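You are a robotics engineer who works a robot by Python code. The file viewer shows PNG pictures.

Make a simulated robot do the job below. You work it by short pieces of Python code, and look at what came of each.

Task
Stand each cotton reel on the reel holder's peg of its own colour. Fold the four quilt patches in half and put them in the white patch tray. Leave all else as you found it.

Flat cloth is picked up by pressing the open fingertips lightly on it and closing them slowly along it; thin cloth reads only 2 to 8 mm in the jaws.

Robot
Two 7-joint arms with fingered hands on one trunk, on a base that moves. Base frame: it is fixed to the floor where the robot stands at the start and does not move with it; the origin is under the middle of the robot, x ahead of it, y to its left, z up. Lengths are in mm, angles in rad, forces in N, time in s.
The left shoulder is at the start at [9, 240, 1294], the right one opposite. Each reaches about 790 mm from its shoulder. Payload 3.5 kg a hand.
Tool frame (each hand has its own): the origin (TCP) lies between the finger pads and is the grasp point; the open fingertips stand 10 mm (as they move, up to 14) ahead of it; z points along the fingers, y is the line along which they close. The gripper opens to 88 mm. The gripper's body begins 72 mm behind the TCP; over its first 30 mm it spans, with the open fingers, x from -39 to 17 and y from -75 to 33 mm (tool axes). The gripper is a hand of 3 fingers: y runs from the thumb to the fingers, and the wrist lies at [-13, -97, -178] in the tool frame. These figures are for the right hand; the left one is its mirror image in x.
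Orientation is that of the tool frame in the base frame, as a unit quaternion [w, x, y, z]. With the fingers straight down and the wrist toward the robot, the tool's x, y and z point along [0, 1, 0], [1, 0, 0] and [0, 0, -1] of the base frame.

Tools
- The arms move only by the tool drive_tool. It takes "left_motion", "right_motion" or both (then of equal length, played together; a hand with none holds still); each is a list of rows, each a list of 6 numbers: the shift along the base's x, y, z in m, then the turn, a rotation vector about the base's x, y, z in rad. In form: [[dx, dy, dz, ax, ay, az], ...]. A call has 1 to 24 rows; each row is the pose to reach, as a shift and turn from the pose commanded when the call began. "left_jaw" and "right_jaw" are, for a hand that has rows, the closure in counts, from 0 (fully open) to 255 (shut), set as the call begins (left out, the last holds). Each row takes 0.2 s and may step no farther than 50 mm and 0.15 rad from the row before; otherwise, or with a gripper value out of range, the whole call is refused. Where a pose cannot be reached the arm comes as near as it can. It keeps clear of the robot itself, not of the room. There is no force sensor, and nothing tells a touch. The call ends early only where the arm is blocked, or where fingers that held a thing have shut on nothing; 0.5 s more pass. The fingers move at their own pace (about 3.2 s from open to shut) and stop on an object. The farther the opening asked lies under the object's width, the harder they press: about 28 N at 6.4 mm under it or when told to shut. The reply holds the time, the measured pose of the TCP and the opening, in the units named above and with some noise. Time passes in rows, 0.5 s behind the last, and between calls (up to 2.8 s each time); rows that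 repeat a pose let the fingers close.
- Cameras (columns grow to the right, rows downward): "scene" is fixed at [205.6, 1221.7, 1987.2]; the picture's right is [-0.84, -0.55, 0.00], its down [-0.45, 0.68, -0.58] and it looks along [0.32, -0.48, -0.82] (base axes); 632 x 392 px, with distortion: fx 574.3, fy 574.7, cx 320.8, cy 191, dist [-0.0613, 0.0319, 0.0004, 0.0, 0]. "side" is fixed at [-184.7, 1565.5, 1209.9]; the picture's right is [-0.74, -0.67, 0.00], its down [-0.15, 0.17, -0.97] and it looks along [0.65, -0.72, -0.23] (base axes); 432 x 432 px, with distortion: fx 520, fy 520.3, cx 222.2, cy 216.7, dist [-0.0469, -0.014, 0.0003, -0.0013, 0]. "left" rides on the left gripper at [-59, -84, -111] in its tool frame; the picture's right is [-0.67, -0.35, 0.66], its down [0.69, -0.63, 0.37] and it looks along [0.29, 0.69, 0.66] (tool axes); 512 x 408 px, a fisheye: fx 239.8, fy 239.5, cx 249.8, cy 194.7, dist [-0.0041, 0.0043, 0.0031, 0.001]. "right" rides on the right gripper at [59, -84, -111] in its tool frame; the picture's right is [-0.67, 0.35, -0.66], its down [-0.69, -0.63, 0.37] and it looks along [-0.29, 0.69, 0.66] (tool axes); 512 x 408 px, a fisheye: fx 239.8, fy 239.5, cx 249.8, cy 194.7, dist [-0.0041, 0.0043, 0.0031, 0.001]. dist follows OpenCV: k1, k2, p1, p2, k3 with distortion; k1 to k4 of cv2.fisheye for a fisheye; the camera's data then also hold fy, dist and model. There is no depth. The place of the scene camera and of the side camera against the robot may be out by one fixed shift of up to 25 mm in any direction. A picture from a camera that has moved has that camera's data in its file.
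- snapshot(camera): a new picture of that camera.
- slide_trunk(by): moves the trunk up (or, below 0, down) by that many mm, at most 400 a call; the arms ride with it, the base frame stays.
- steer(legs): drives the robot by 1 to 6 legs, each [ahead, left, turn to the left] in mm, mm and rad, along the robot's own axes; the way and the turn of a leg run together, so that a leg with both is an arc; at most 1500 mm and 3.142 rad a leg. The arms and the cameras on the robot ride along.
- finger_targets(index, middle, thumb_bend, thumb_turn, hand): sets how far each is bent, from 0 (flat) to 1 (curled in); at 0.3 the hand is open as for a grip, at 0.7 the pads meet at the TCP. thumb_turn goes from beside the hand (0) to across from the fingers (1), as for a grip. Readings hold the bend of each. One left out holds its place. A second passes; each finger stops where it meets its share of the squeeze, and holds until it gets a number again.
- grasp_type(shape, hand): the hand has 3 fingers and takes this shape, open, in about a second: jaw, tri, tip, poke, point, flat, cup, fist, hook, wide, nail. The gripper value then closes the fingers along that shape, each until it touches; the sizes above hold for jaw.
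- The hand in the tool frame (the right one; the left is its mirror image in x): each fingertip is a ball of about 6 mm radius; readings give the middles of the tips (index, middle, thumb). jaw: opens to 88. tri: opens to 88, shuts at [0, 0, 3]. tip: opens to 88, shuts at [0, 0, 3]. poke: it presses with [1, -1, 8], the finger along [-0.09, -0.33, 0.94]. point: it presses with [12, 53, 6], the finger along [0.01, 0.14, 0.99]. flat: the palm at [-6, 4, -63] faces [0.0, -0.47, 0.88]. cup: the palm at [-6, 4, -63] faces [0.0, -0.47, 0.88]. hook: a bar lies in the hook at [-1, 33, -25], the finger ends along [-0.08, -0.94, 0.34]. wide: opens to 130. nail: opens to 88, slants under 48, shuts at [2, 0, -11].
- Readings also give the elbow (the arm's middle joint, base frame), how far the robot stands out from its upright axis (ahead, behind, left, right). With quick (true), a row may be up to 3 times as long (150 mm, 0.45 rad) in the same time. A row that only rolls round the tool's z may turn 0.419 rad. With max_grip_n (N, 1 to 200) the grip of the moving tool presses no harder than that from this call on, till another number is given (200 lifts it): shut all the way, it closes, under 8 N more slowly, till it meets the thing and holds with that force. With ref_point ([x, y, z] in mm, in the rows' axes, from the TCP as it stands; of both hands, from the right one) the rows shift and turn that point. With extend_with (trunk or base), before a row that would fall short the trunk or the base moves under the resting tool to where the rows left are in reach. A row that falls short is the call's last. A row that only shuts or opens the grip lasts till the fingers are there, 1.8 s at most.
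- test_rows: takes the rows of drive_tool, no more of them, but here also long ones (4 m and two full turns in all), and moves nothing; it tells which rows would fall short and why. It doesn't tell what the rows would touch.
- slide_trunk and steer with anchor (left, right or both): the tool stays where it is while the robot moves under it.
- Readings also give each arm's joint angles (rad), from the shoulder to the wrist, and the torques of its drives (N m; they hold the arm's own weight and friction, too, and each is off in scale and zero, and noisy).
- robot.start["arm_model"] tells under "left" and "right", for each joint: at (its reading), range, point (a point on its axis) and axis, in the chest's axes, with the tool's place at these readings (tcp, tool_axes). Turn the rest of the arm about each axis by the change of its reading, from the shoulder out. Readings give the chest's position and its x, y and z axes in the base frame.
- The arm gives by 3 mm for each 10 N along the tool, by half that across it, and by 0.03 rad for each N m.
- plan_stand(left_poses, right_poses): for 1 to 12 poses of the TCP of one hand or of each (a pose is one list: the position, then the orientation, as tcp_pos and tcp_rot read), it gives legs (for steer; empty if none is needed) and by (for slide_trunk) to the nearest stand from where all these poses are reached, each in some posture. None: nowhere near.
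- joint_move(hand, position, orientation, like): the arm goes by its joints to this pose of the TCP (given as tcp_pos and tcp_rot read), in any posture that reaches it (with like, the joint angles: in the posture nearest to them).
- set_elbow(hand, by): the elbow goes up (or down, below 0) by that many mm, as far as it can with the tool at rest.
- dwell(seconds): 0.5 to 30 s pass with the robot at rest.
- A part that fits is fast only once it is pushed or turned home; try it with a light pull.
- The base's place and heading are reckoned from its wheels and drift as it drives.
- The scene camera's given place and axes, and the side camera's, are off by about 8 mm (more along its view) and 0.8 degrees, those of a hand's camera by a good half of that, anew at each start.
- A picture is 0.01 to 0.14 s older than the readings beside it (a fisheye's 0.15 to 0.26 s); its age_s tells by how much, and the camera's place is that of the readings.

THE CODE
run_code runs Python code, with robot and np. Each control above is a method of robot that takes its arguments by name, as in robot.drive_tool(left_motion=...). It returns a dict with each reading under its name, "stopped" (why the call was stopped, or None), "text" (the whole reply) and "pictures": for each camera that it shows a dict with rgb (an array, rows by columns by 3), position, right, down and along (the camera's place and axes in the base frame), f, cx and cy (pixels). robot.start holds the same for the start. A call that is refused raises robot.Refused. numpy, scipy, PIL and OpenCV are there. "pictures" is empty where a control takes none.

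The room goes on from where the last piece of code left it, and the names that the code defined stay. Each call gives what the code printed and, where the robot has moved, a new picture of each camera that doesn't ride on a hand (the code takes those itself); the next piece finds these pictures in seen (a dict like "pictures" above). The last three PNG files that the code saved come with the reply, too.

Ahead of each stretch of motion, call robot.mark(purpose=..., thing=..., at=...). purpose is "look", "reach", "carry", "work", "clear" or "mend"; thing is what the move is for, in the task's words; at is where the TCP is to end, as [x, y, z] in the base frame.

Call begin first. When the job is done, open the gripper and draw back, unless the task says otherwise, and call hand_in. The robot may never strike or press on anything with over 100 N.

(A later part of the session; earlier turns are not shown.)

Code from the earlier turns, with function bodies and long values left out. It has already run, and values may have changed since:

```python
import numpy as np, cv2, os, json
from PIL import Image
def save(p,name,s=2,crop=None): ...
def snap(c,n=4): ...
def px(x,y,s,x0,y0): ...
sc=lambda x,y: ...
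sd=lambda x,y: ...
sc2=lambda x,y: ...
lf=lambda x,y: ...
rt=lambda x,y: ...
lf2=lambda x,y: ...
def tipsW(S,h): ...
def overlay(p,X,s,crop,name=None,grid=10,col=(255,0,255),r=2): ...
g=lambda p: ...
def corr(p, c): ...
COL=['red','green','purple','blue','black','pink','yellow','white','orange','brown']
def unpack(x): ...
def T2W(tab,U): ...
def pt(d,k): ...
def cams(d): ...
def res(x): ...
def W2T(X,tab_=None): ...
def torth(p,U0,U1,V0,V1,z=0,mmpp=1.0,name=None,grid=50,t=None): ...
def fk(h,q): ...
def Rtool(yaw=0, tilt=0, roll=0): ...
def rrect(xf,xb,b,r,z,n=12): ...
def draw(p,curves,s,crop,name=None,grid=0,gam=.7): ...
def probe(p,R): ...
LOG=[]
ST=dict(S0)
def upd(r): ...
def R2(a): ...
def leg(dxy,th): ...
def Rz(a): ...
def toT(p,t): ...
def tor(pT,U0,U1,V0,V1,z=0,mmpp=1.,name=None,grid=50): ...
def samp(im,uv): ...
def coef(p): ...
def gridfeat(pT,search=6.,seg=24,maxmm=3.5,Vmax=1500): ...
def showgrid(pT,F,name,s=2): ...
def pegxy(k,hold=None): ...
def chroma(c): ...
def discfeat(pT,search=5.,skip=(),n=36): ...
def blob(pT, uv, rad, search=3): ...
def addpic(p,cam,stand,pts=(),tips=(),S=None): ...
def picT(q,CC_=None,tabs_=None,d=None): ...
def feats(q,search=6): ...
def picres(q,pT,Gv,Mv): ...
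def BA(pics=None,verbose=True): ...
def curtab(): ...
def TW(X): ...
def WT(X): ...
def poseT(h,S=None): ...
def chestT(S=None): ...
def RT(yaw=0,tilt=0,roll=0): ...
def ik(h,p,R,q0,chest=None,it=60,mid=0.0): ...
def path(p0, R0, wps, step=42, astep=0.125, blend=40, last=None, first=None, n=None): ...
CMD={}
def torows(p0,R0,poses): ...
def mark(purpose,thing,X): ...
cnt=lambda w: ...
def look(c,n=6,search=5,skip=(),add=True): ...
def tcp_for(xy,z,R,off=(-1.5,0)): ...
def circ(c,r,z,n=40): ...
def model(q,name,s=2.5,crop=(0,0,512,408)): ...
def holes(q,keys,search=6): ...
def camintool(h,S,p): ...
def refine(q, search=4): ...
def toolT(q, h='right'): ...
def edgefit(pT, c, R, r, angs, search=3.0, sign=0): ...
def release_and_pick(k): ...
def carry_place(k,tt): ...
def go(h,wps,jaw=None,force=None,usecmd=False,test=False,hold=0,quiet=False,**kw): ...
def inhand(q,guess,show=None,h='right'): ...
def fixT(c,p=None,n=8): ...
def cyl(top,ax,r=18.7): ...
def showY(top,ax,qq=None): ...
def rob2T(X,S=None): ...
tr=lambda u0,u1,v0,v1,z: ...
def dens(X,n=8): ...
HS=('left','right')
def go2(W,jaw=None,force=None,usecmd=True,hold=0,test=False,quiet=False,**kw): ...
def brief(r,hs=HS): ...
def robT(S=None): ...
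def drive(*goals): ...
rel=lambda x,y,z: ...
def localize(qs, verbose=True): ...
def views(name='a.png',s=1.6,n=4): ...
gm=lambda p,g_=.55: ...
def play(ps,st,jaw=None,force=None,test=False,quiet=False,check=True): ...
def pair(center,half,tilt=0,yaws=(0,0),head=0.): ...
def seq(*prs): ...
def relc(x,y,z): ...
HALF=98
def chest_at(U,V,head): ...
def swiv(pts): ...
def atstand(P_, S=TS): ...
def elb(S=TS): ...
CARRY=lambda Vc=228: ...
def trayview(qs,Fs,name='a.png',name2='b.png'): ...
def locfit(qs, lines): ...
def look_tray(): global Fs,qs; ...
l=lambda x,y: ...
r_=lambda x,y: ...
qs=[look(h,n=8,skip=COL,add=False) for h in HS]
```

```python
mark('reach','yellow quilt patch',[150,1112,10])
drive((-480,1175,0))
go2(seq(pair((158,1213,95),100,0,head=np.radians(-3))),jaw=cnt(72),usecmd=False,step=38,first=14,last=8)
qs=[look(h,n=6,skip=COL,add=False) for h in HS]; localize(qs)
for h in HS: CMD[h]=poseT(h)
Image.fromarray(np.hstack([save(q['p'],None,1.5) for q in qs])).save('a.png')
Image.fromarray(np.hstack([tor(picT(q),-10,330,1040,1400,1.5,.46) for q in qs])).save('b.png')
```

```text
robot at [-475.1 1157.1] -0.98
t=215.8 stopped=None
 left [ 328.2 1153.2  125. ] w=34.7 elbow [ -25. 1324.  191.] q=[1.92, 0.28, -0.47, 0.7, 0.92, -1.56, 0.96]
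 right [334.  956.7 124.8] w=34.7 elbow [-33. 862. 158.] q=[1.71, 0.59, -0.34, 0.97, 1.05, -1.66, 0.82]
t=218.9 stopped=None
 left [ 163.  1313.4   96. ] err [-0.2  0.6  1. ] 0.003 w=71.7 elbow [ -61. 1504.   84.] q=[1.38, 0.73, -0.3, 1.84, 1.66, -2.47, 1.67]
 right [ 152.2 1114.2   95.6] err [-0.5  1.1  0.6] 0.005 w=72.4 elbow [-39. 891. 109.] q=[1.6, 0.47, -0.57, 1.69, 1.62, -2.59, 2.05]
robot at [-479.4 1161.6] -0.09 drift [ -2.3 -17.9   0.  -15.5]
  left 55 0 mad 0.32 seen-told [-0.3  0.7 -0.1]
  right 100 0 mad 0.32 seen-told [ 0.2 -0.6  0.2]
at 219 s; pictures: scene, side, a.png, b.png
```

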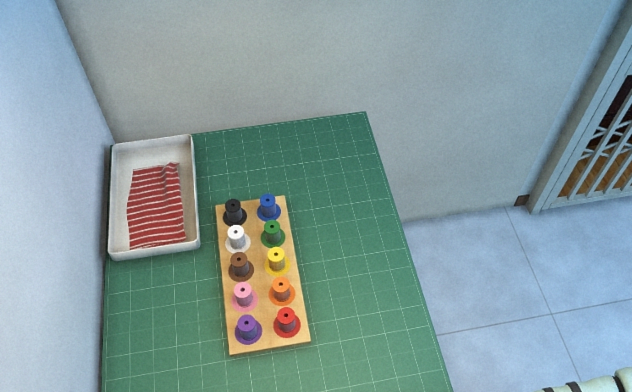

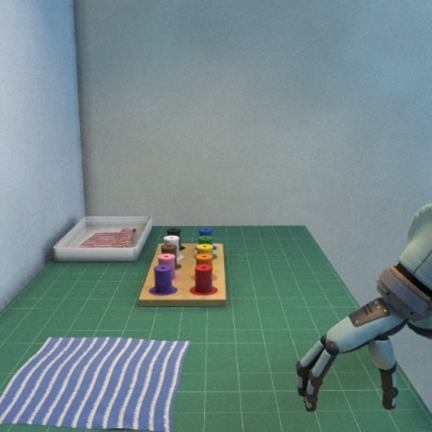

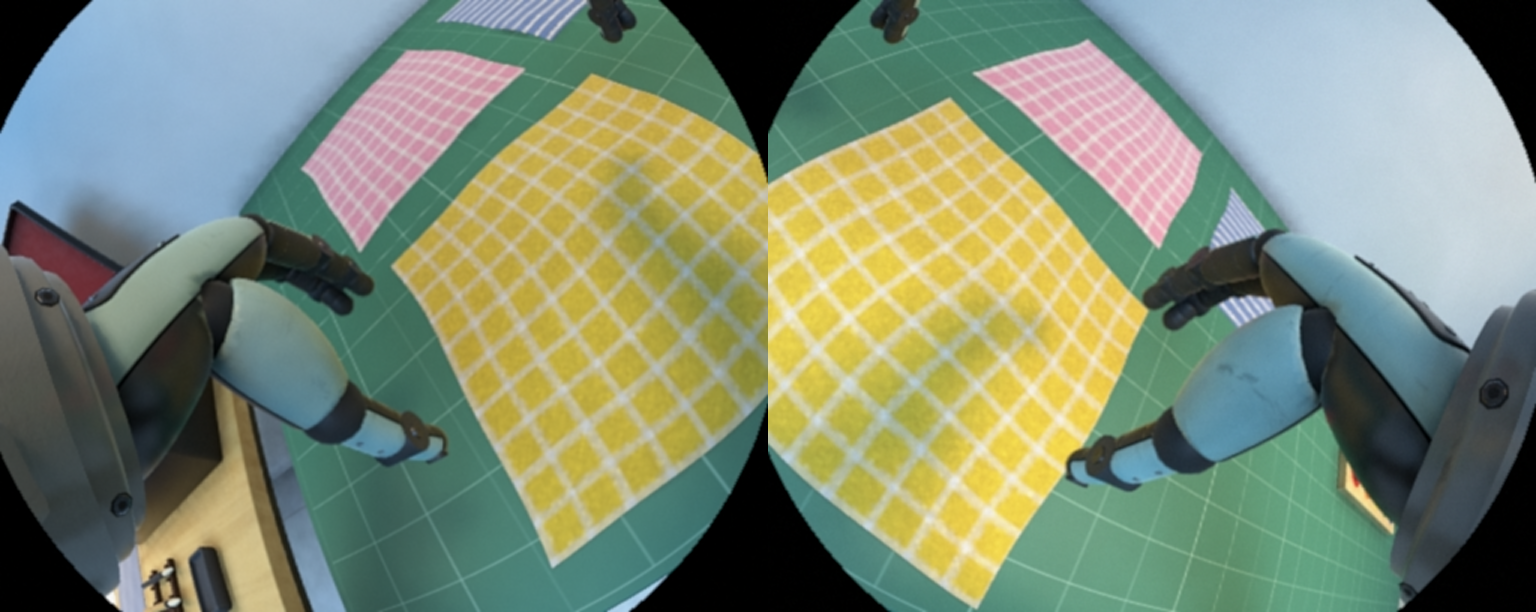

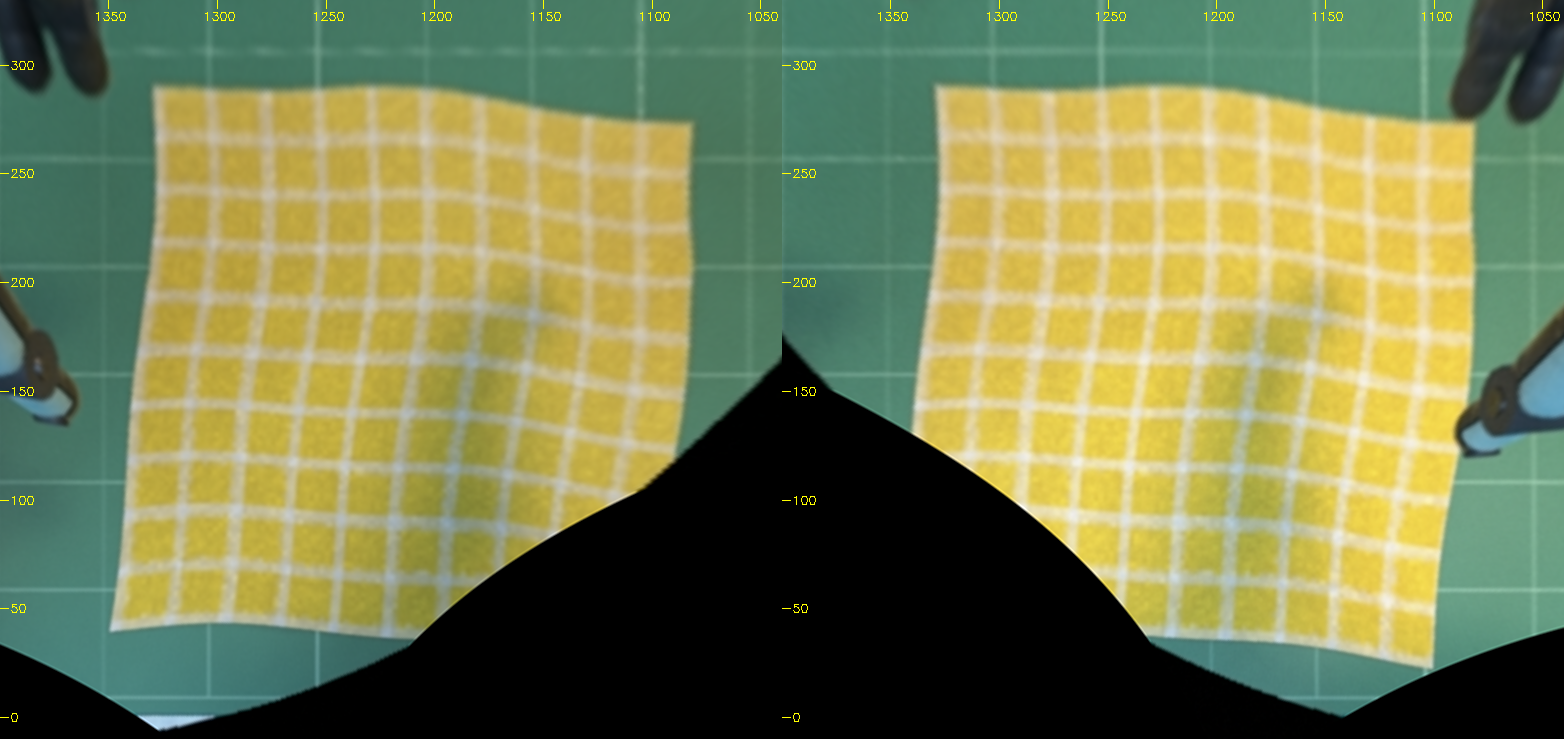

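```python
hd=np.radians(-4); Ry=RT(-4)
pin={'left':np.array([166.5,1308,7.]),'right':np.array([152,1111,7.])}
def predict(W):
    for h in HS:
        q_=np.array(ST[h+'_joint angles']); p0,R0=poseT(h)
        for p_,R_ in path(p0,R0,W[h],step=15): o=ik(h,p_,R_,q_); q_=o[0]
        print(h,'elbow',o[2][3].round(0),'err',round(o[1],1),'margin',o[3].min().round(2))
predict({h:[(pin[h],Ry)] for h in HS})
mark('reach','yellow quilt patch',pin['right'])
for h,by in [('left',75),('right',50)]:
    r=upd(robot.set_elbow(hand=h,by=by))
brief(r)
predict({h:[(pin[h],Ry)] for h in HS})
```

```text
left elbow [ -92. 1495.   18.] err 0.0 margin 0.67
right elbow [-60. 882.  44.] err 0.0 margin 0.52
t=220.7 stopped=None
 left [ 156.  1328.1   95.8] err [-0.1  0.2 -0.2] 0.000 w=71.7 elbow [ -81. 1565.  152.] q=[1.53, 1.0, -0.63, 1.86, 1.67, -2.07, 1.63]
 right [ 148.2 1128.6   95.5] err [-0.2  0.1 -0.1] 0.002 w=72.4 elbow [-34. 870. 160.] q=[1.74, 0.64, -0.81, 1.7, 1.66, -2.31, 2.03]
left elbow [ -83. 1551.   91.] err 0.0 margin 0.68
right elbow [-45. 851.  96.] err 0.0 margin 0.72
at 221 s; pictures: scene, side
```

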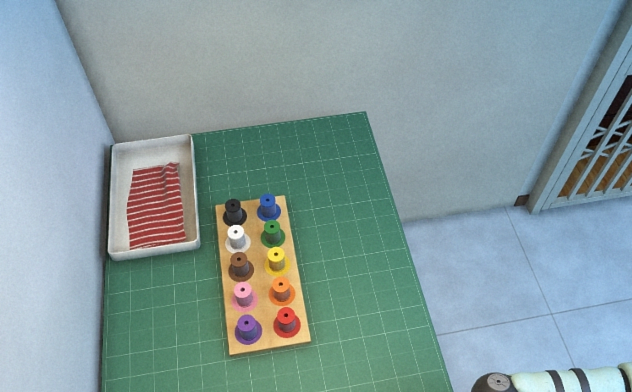

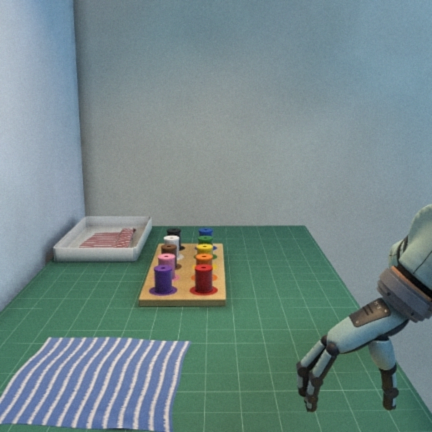

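```python
pin['right'][0]=150
def press(pin,R,name):
    mark('reach',name,pin['right'])
    go2({h:[(pin[h]+[0,0,35],R),(pin[h],R)] for h in HS},usecmd=False,last=2.5,step=30,first=12)
    for h in HS: print('  tips z',WT(tipsW(ST,h))[:,2],ST[h+'_joint torques'][:4])
def squeeze(name,pin,pic=True):
    mark('work',name,pin['right'])
    for i in range(4):
        r=go2(None,jaw=255 if i==0 else None,force=7 if i==0 else None,hold=1 if i==0 else 2,quiet=True)
        print(r['time'],[(ST[h+'_gripper_width'],np.array(ST[h+'_fingertips'])[:,1].tolist(),(poseT(h)[0]-CMD[h][0])[2].round(1)) for h in HS])
        if i==0 and pic: views('c.png',1.5,2)
        if r['stopped'] or max(ST[h+'_gripper_width'] for h in HS)<7.5: break
def closeup(name='b.png'):
    Image.fromarray(np.hstack([save(gm(qs[0]['p'],.7),None,6,(200,180,330,310)),save(gm(qs[1]['p'],.7),None,6,(170,180,300,310))])).save(name)
press(pin,Ry,'yellow quilt patch')
assert min(WT(ST[h+'_elbow'])[2] for h in HS)>60
squeeze('yellow quilt patch',pin)
qs=views('a.png',1.5); closeup()
```

```text
t=222.8 stopped=None
 left [ 165.5 1307.8    9.4] err [-1.  -0.2  2.4] 0.008 w=71.7 elbow [ -87. 1553.   97.] q=[1.36, 0.9, -0.67, 1.84, 1.39, -1.87, 1.52]
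 right [ 148.8 1110.9    9.5] err [-1.2 -0.1  2.5] 0.008 w=72.1 elbow [-50. 848. 101.] q=[1.53, 0.65, -0.83, 1.76, 1.41, -2.14, 1.95]
  tips z [5.8 6.  6.9] [11.37, 4.87, 4.42, 0.82]
  tips z [7.  6.8 6.3] [11.06, 2.11, 3.36, 0.73]
227.1 [(11.6, [13.3, 3.7, -12.6], np.float64(2.3)), (31.6, [12.7, 33.8, -11.6], np.float64(2.8))]
228.1 [(4.1, [3.2, -0.3, -6.1], np.float64(1.9)), (27.5, [9.6, 29.8, -9.5], np.float64(2.3))]
229.0 [(0.0, [3.4, 0.5, -5.5], np.float64(3.4)), (26.5, [9.6, 28.1, -8.0], np.float64(2.7))]
t=229.9 stopped=stopped in row 1 (left hand): the held thing left the tool; the commanded pose is now the measured one
 left [ 165.4 1307.    10.4] err [0. 0. 0.] 0.000 w=0.0 elbow [ -86. 1553.   98.] q=[1.37, 0.9, -0.67, 1.84, 1.4, -1.88, 1.52]
 right [ 150.7 1111.1    9.7] err [0. 0. 0.] 0.000 w=25.2 elbow [-49. 849. 101.] q=[1.53, 0.65, -0.83, 1.76, 1.4, -2.14, 1.94]
  !! stopped in row 1 (left hand): the held thing left the tool; the commanded pose is now the measured one
229.9 [(0.0, [1.7, -2.7, -4.8], np.float64(0.0)), (25.2, [9.6, 26.1, -8.0], np.float64(0.0))]
at 231 s; pictures: scene, side, c.png, a.png, b.png
```

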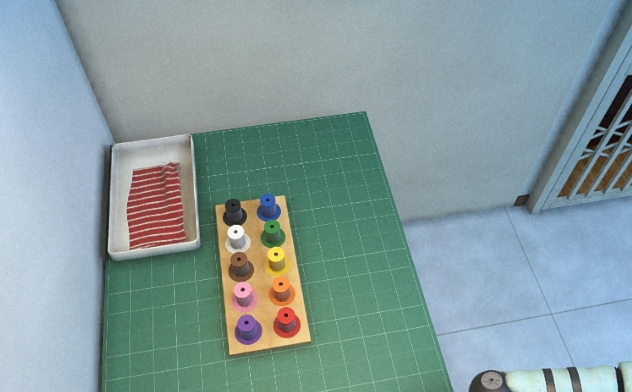

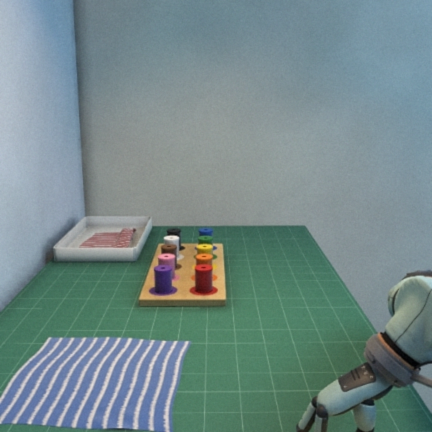

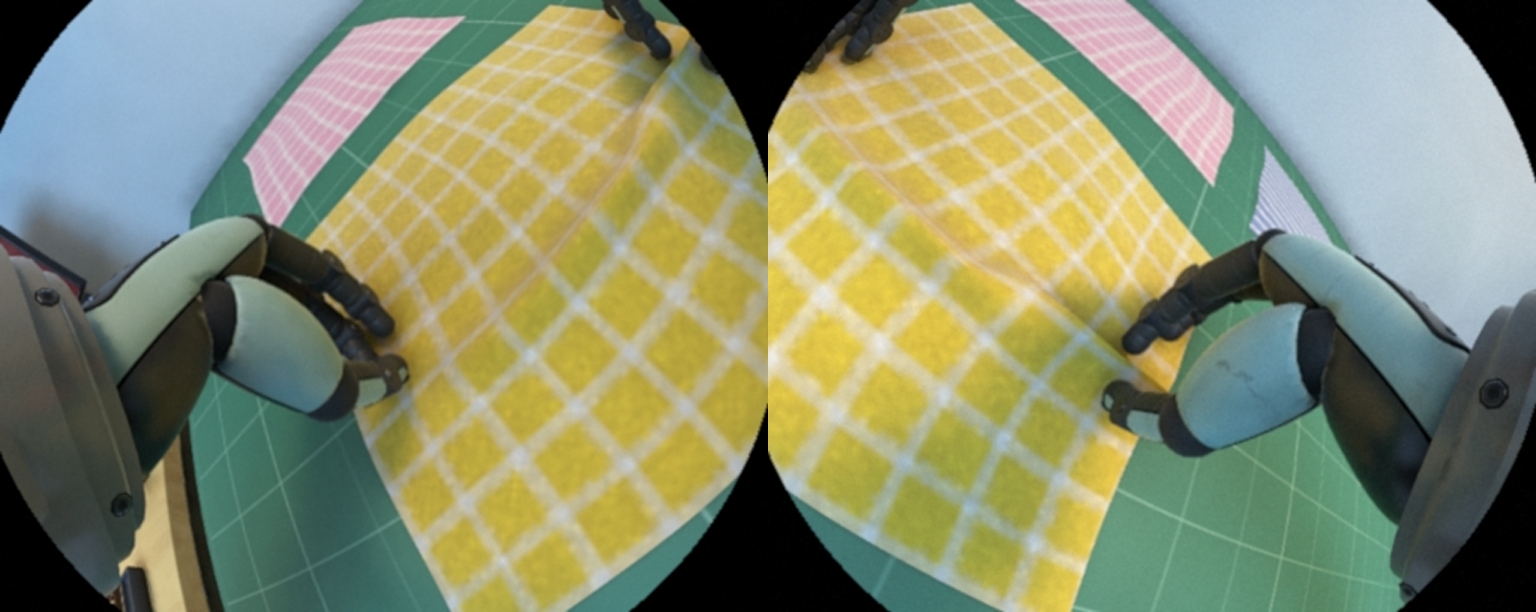

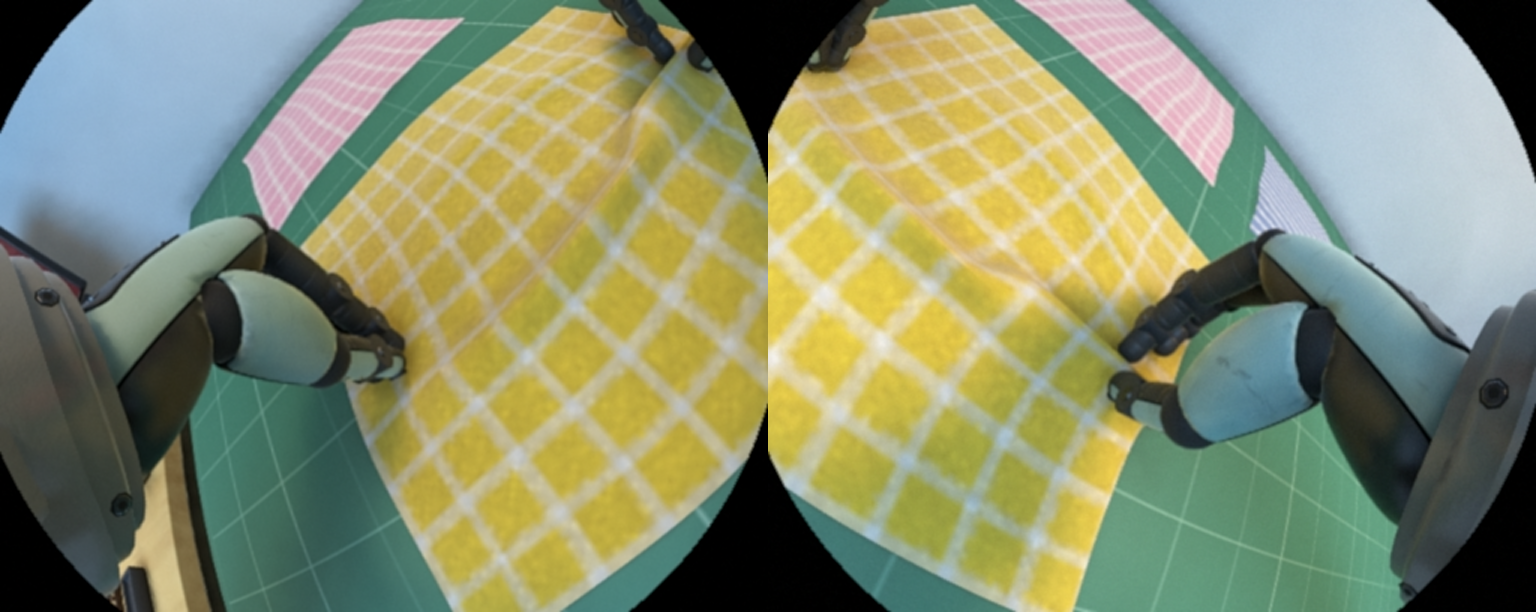

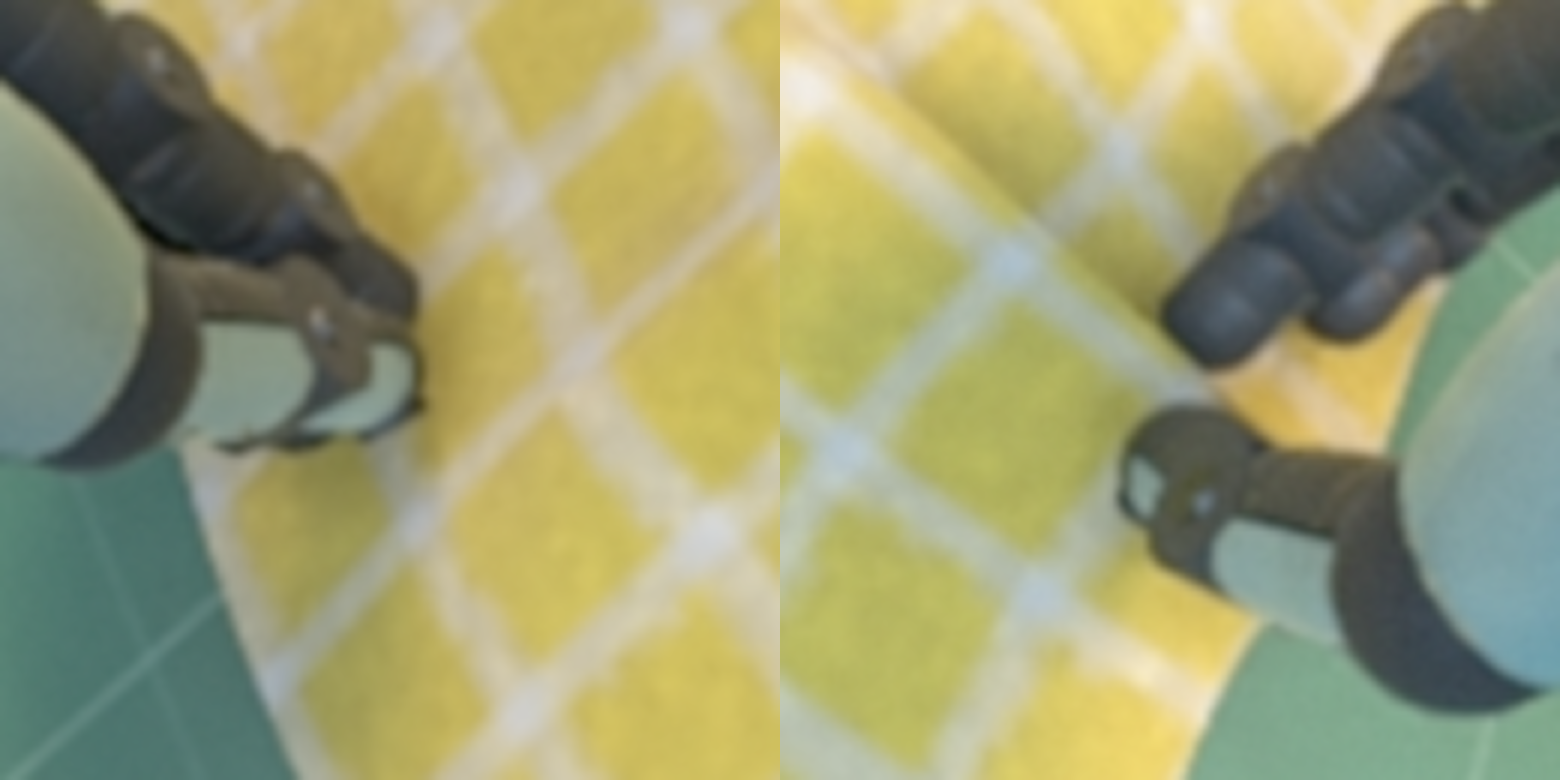

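```python
qs=[look(h,n=6,skip=COL,add=False) for h in HS]
Image.fromarray(np.hstack([tor(picT(q),-10,330,1040,1400,1.5,.46) for q in qs])).save('a.png')
for L in LOG[-8:]:
    print(L['time'])
    for h in HS:
        p,R=poseT(h,L); print('   ',h,p,'rot mrad',(Rot.from_matrix(R@Ry.T).as_rotvec()*1000).round(0),'tips',WT(tipsW(L,h))[:,2],L[h+'_fingertips'],L[h+'_joint torques'][4:])
```

```text
218.9
    left [ 156.1 1327.9   96. ] rot mrad [ 2.  1. 35.] tips [92.  92.3 93.8] [[-6.2, 41.1, 3.9], [9.2, 41.7, 3.7], [0.0, -42.7, 2.2]] [-0.25, -0.02, 0.03]
    right [ 148.4 1128.5   95.6] rot mrad [-3. -3. 30.] tips [93.1 93.  92. ] [[5.4, 42.3, 2.6], [-9.2, 42.0, 2.7], [0.1, -42.8, 3.4]] [-0.26, -0.16, 0.03]
219.8
    left [ 155.9 1328.2   96. ] rot mrad [ 3. -3. 35.] tips [92.2 92.4 93.7] [[-6.2, 41.1, 3.9], [9.2, 41.7, 3.7], [0.0, -42.7, 2.2]] [-0.2, 0.06, 0.0]
    right [ 148.3 1128.7   95.5] rot mrad [-3. -3. 30.] tips [93.  92.9 91.9] [[5.4, 42.3, 2.6], [-9.2, 42.0, 2.7], [0.1, -42.8, 3.4]] [-0.23, -0.2, 0.03]
220.7
    left [ 156.  1328.1   95.8] rot mrad [ 2.  1. 35.] tips [91.8 92.1 93.6] [[-6.2, 41.1, 3.9], [9.2, 41.7, 3.7], [0.0, -42.7, 2.2]] [-0.22, -0.07, 0.07]
    right [ 148.2 1128.6   95.5] rot mrad [-5. -4. 30.] tips [93.  93.  91.9] [[5.4, 42.3, 2.6], [-9.2, 42.0, 2.7], [0.1, -42.8, 3.4]] [-0.22, -0.21, -0.01]
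222.8
    left [ 165.5 1307.8    9.4] rot mrad [-1. -7.  3.] tips [5.8 6.  6.9] [[-6.2, 41.1, 3.9], [9.2, 41.7, 3.7], [0.0, -42.7, 2.2]] [-0.04, 0.03, -0.02]
    right [ 148.8 1110.9    9.5] rot mrad [ 5. -2.  6.] tips [7.  6.8 6.3] [[5.4, 42.3, 2.6], [-9.2, 42.0, 2.7], [-0.2, -42.3, 3.1]] [0.45, 0.2, 0.07]
227.1
    left [ 166.6 1308.1    9.3] rot mrad [-4. -6.  3.] tips [6.2 6.6 8.2] [[-4.1, 13.3, 3.2], [8.3, 3.7, 2.7], [-1.0, -12.6, 1.0]] [0.42, -0.1, 0.0]
    right [ 150.2 1111.1    9.8] rot mrad [ 4. -5.  6.] tips [7.  6.7 8.4] [[5.3, 12.7, 2.9], [-9.5, 33.8, 3.2], [1.5, -11.6, 1.3]] [0.96, 0.29, 0.04]
228.1
    left [ 166.7 1307.5    8.9] rot mrad [-4. -6.  3.] tips [6.6 6.7 7.9] [[-4.8, 3.2, 2.3], [8.4, -0.3, 2.1], [-1.3, -6.1, 0.9]] [0.5, -0.13, 0.0]
    right [ 150.3 1110.8    9.3] rot mrad [ 6. -4.  6.] tips [8.7 6.6 9.7] [[5.2, 9.6, 0.6], [-9.0, 29.8, 2.7], [0.5, -9.5, -0.5]] [1.01, 0.31, 0.05]
229.0
    left [ 165.1 1307.1   10.4] rot mrad [-3. -3.  2.] tips [6.1 6.7 7. ] [[-6.1, 3.4, 4.3], [9.1, 0.5, 3.7], [0.2, -5.5, 3.4]] [-0.01, -0.36, -0.06]
    right [ 149.3 1111.     9.7] rot mrad [ 5. -2.  8.] tips [ 9.1  6.3 10.1] [[5.2, 9.6, 0.6], [-9.0, 28.1, 3.4], [0.9, -8.0, -0.4]] [0.78, 0.31, -0.03]
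229.9
    left [ 165.4 1307.    10.4] rot mrad [-2. -1.  2.] tips [6.9 7.3 7.2] [[-4.9, 1.7, 3.5], [9.2, -2.7, 3.1], [0.0, -4.8, 3.2]] [-0.46, -0.08, 0.04]
    right [ 150.7 1111.1    9.7] rot mrad [ 2. -6.  8.] tips [ 9.1  7.2 10. ] [[5.2, 9.6, 0.6], [-9.2, 26.1, 2.6], [0.9, -8.0, -0.4]] [0.15, -0.04, 0.08]
at 233 s; pictures: a.png
```

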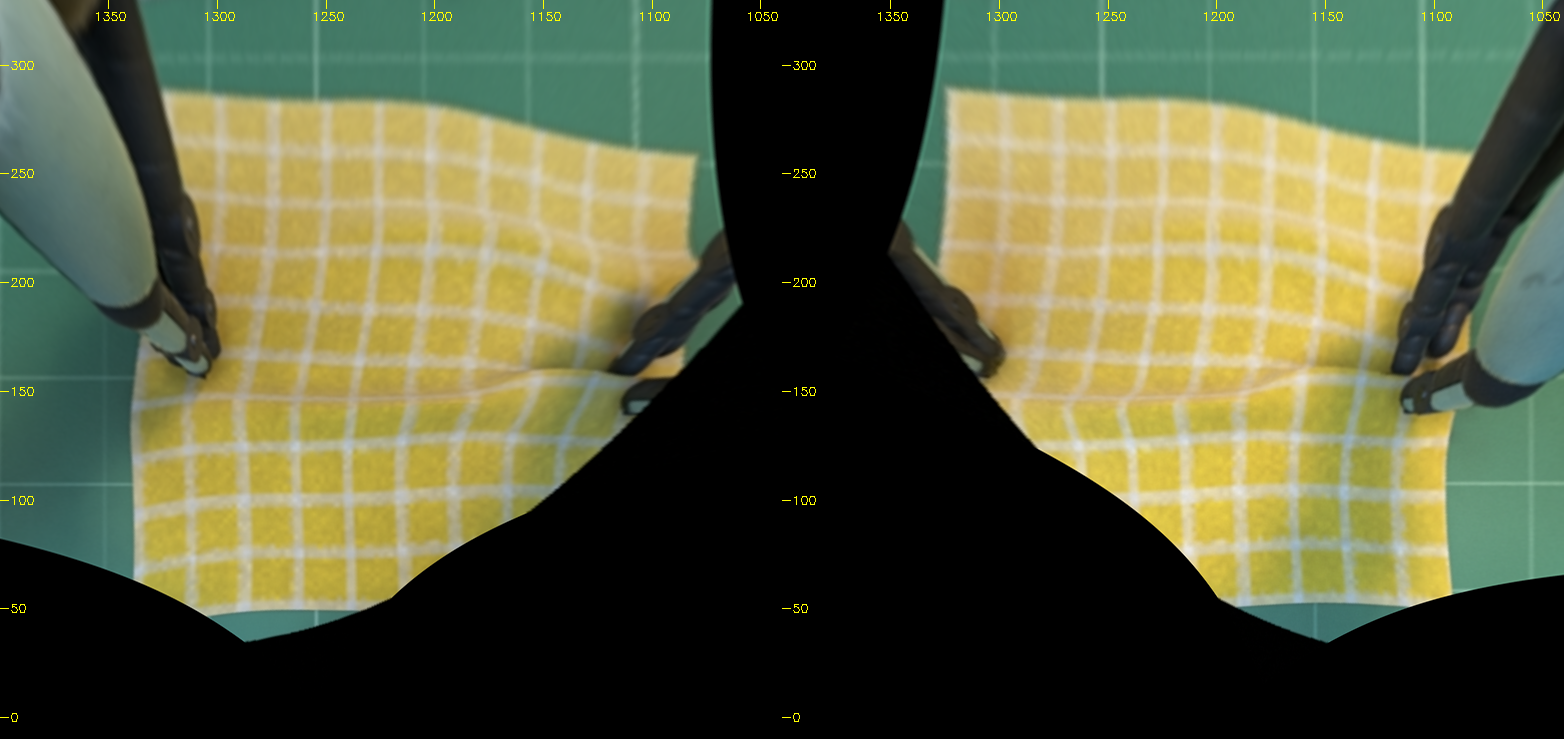

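```python
mark('mend','yellow quilt patch',[152,1304,35])
pl=CMD['left'][0]; pr=CMD['right'][0]
go2({'left':[(pl+[0,0,22],Ry),(np.array([153,1304,42]),Ry)],'right':[(pr+[0,0,12],Ry),(pr+[0,0,50],Ry)]},jaw={'left':cnt(66)},step=8,first=3,last=5,blend=8)
for h in HS: print(ST[h+'_fingertips'])
qs=views('a.png',1.5,6); closeup()
Image.fromarray(np.hstack([tor(picT(q),-10,330,1040,1400,1.5,.46) for q in qs])).save('c.png')
```

```text
t=236.2 stopped=None
 left [ 153.1 1304.7   41.1] err [ 0.1  0.7 -0.9] 0.003 w=67.0 elbow [ -82. 1556.  118.] q=[1.44, 0.94, -0.67, 1.89, 1.51, -1.97, 1.61]
 right [ 150.2 1110.3   59.5] err [-0.5 -0.9 -0.2] 0.005 w=11.2 elbow [-41. 851. 136.] q=[1.64, 0.67, -0.81, 1.75, 1.57, -2.24, 2.01]
[[-4.3, 38.6, 4.4], [10.5, 39.4, 3.0], [0.3, -39.7, 3.3]]
[[5.0, 6.0, 1.2], [-9.2, 16.3, 1.7], [-0.7, -5.1, 1.2]]
at 236 s; pictures: scene, side, a.png, b.png, c.png
```

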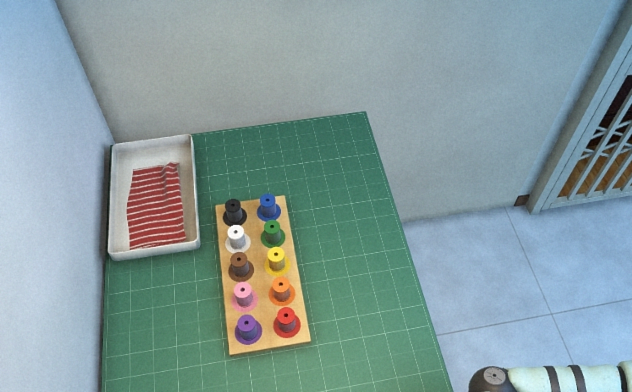

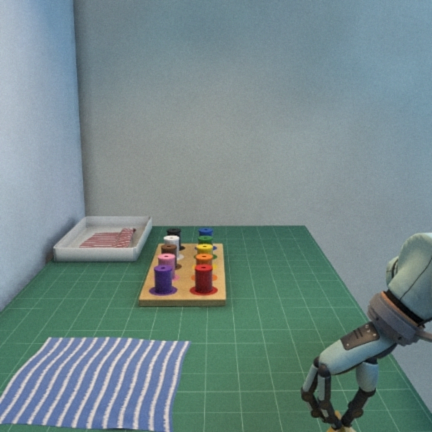

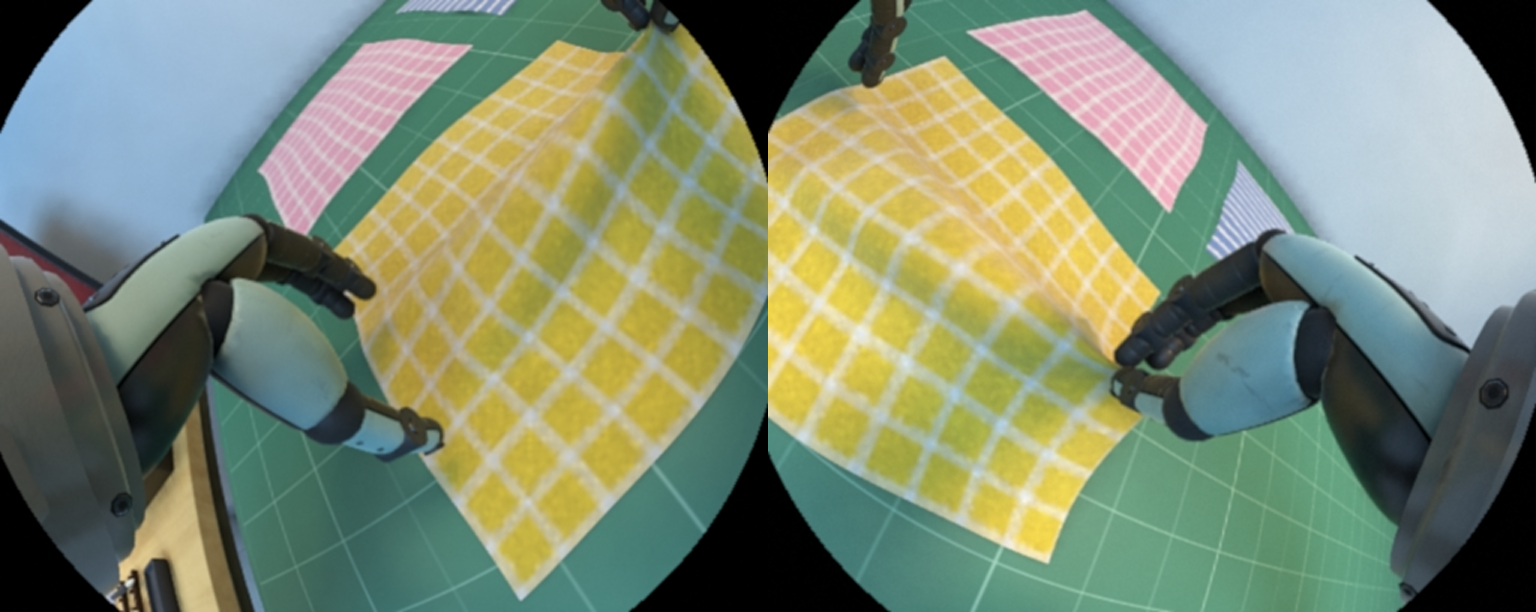

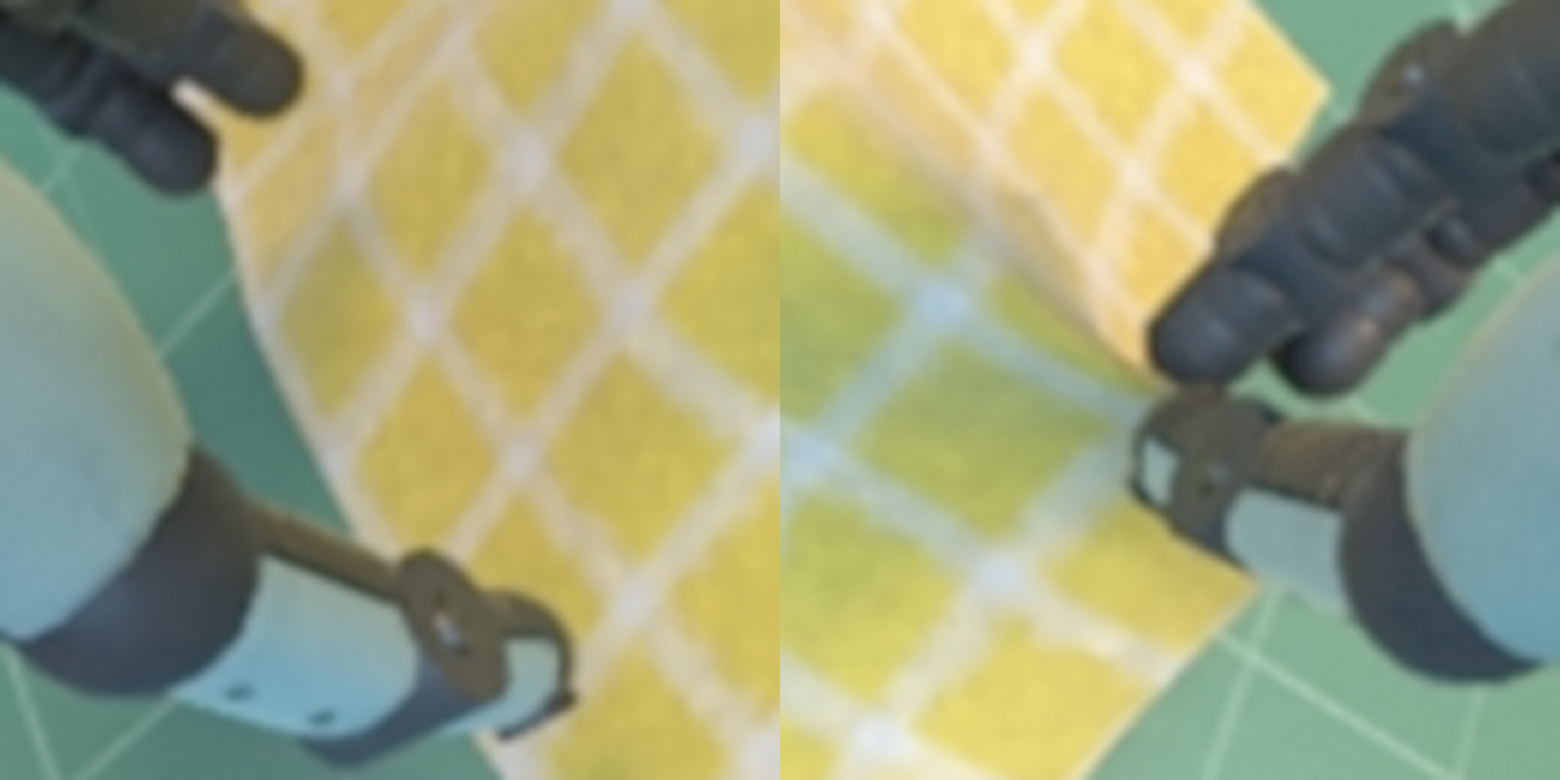

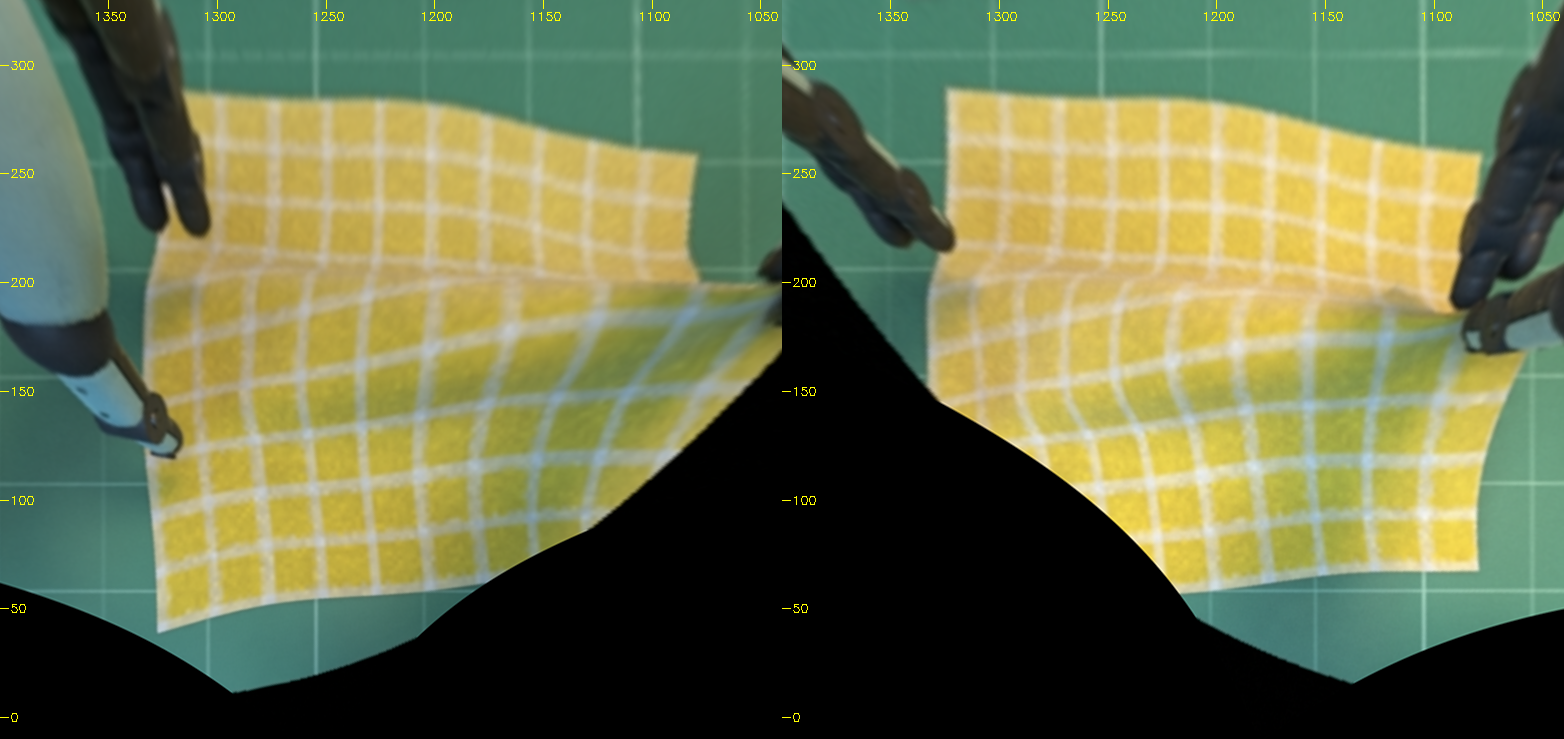

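```python
RL=RT(-2,1.0); pl=np.array([158,1302,7.5])
mark('mend','yellow quilt patch',pl)
go('left',[(pl,RL)],usecmd=True,step=12,first=8,last=3); print(WT(tipsW(ST,'left')))
def left_squeeze(h='left'):
    ims=[]
    for i in range(4):
        r=go(h,[],jaw=255 if i==0 else None,force=7 if i==0 else None,hold=1,usecmd=True,quiet=True); print(r['time'],ST[h+'_gripper_width'],ST[h+'_fingertips'],WT(tipsW(ST,h))[:,2])
        ims.append(save(gm(snap(h,3),.8),None,3,(170,130,370,340) if h=='left' else (130,130,330,340)))
        if r['stopped'] or ST[h+'_gripper_width']<7.5: break
    Image.fromarray(np.hstack(ims[:3])).save('c.png')
left_squeeze()
qs=views('a.png',1.5,6); closeup()
```

```text
t=237.6 stopped=None
 left [ 157.5 1302.2    9.4] err [-0.5  0.2  1.9] 0.008 w=67.0 elbow [ -86. 1553.   99.] q=[1.37, 0.91, -0.7, 1.88, 1.39, -1.91, 1.61]
[[ 196.  1296.5    5.4]
 [ 197.3 1311.3    6.8]
 [ 117.9 1303.9    5.6]]
240.3 39.4 [[-5.0, 15.2, 2.3], [10.0, 20.6, 3.2], [0.9, -33.3, 3.5]] [7.8 6.9 6. ]
241.1 26.9 [[-5.0, 10.4, 1.9], [9.2, 15.9, 2.9], [1.0, -25.4, 1.6]] [8.2 7.2 8.1]
241.8 17.3 [[-5.3, 4.0, 0.4], [9.1, 10.4, 1.9], [0.4, -17.4, 2.4]] [9.1 7.6 6.7]
242.5 10.5 [[-4.2, 1.3, 1.5], [9.3, 5.7, 1.2], [0.0, -12.3, 1.0]] [7.4 7.7 7.7]
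at 243 s; pictures: scene, side, c.png, a.png, b.png
```

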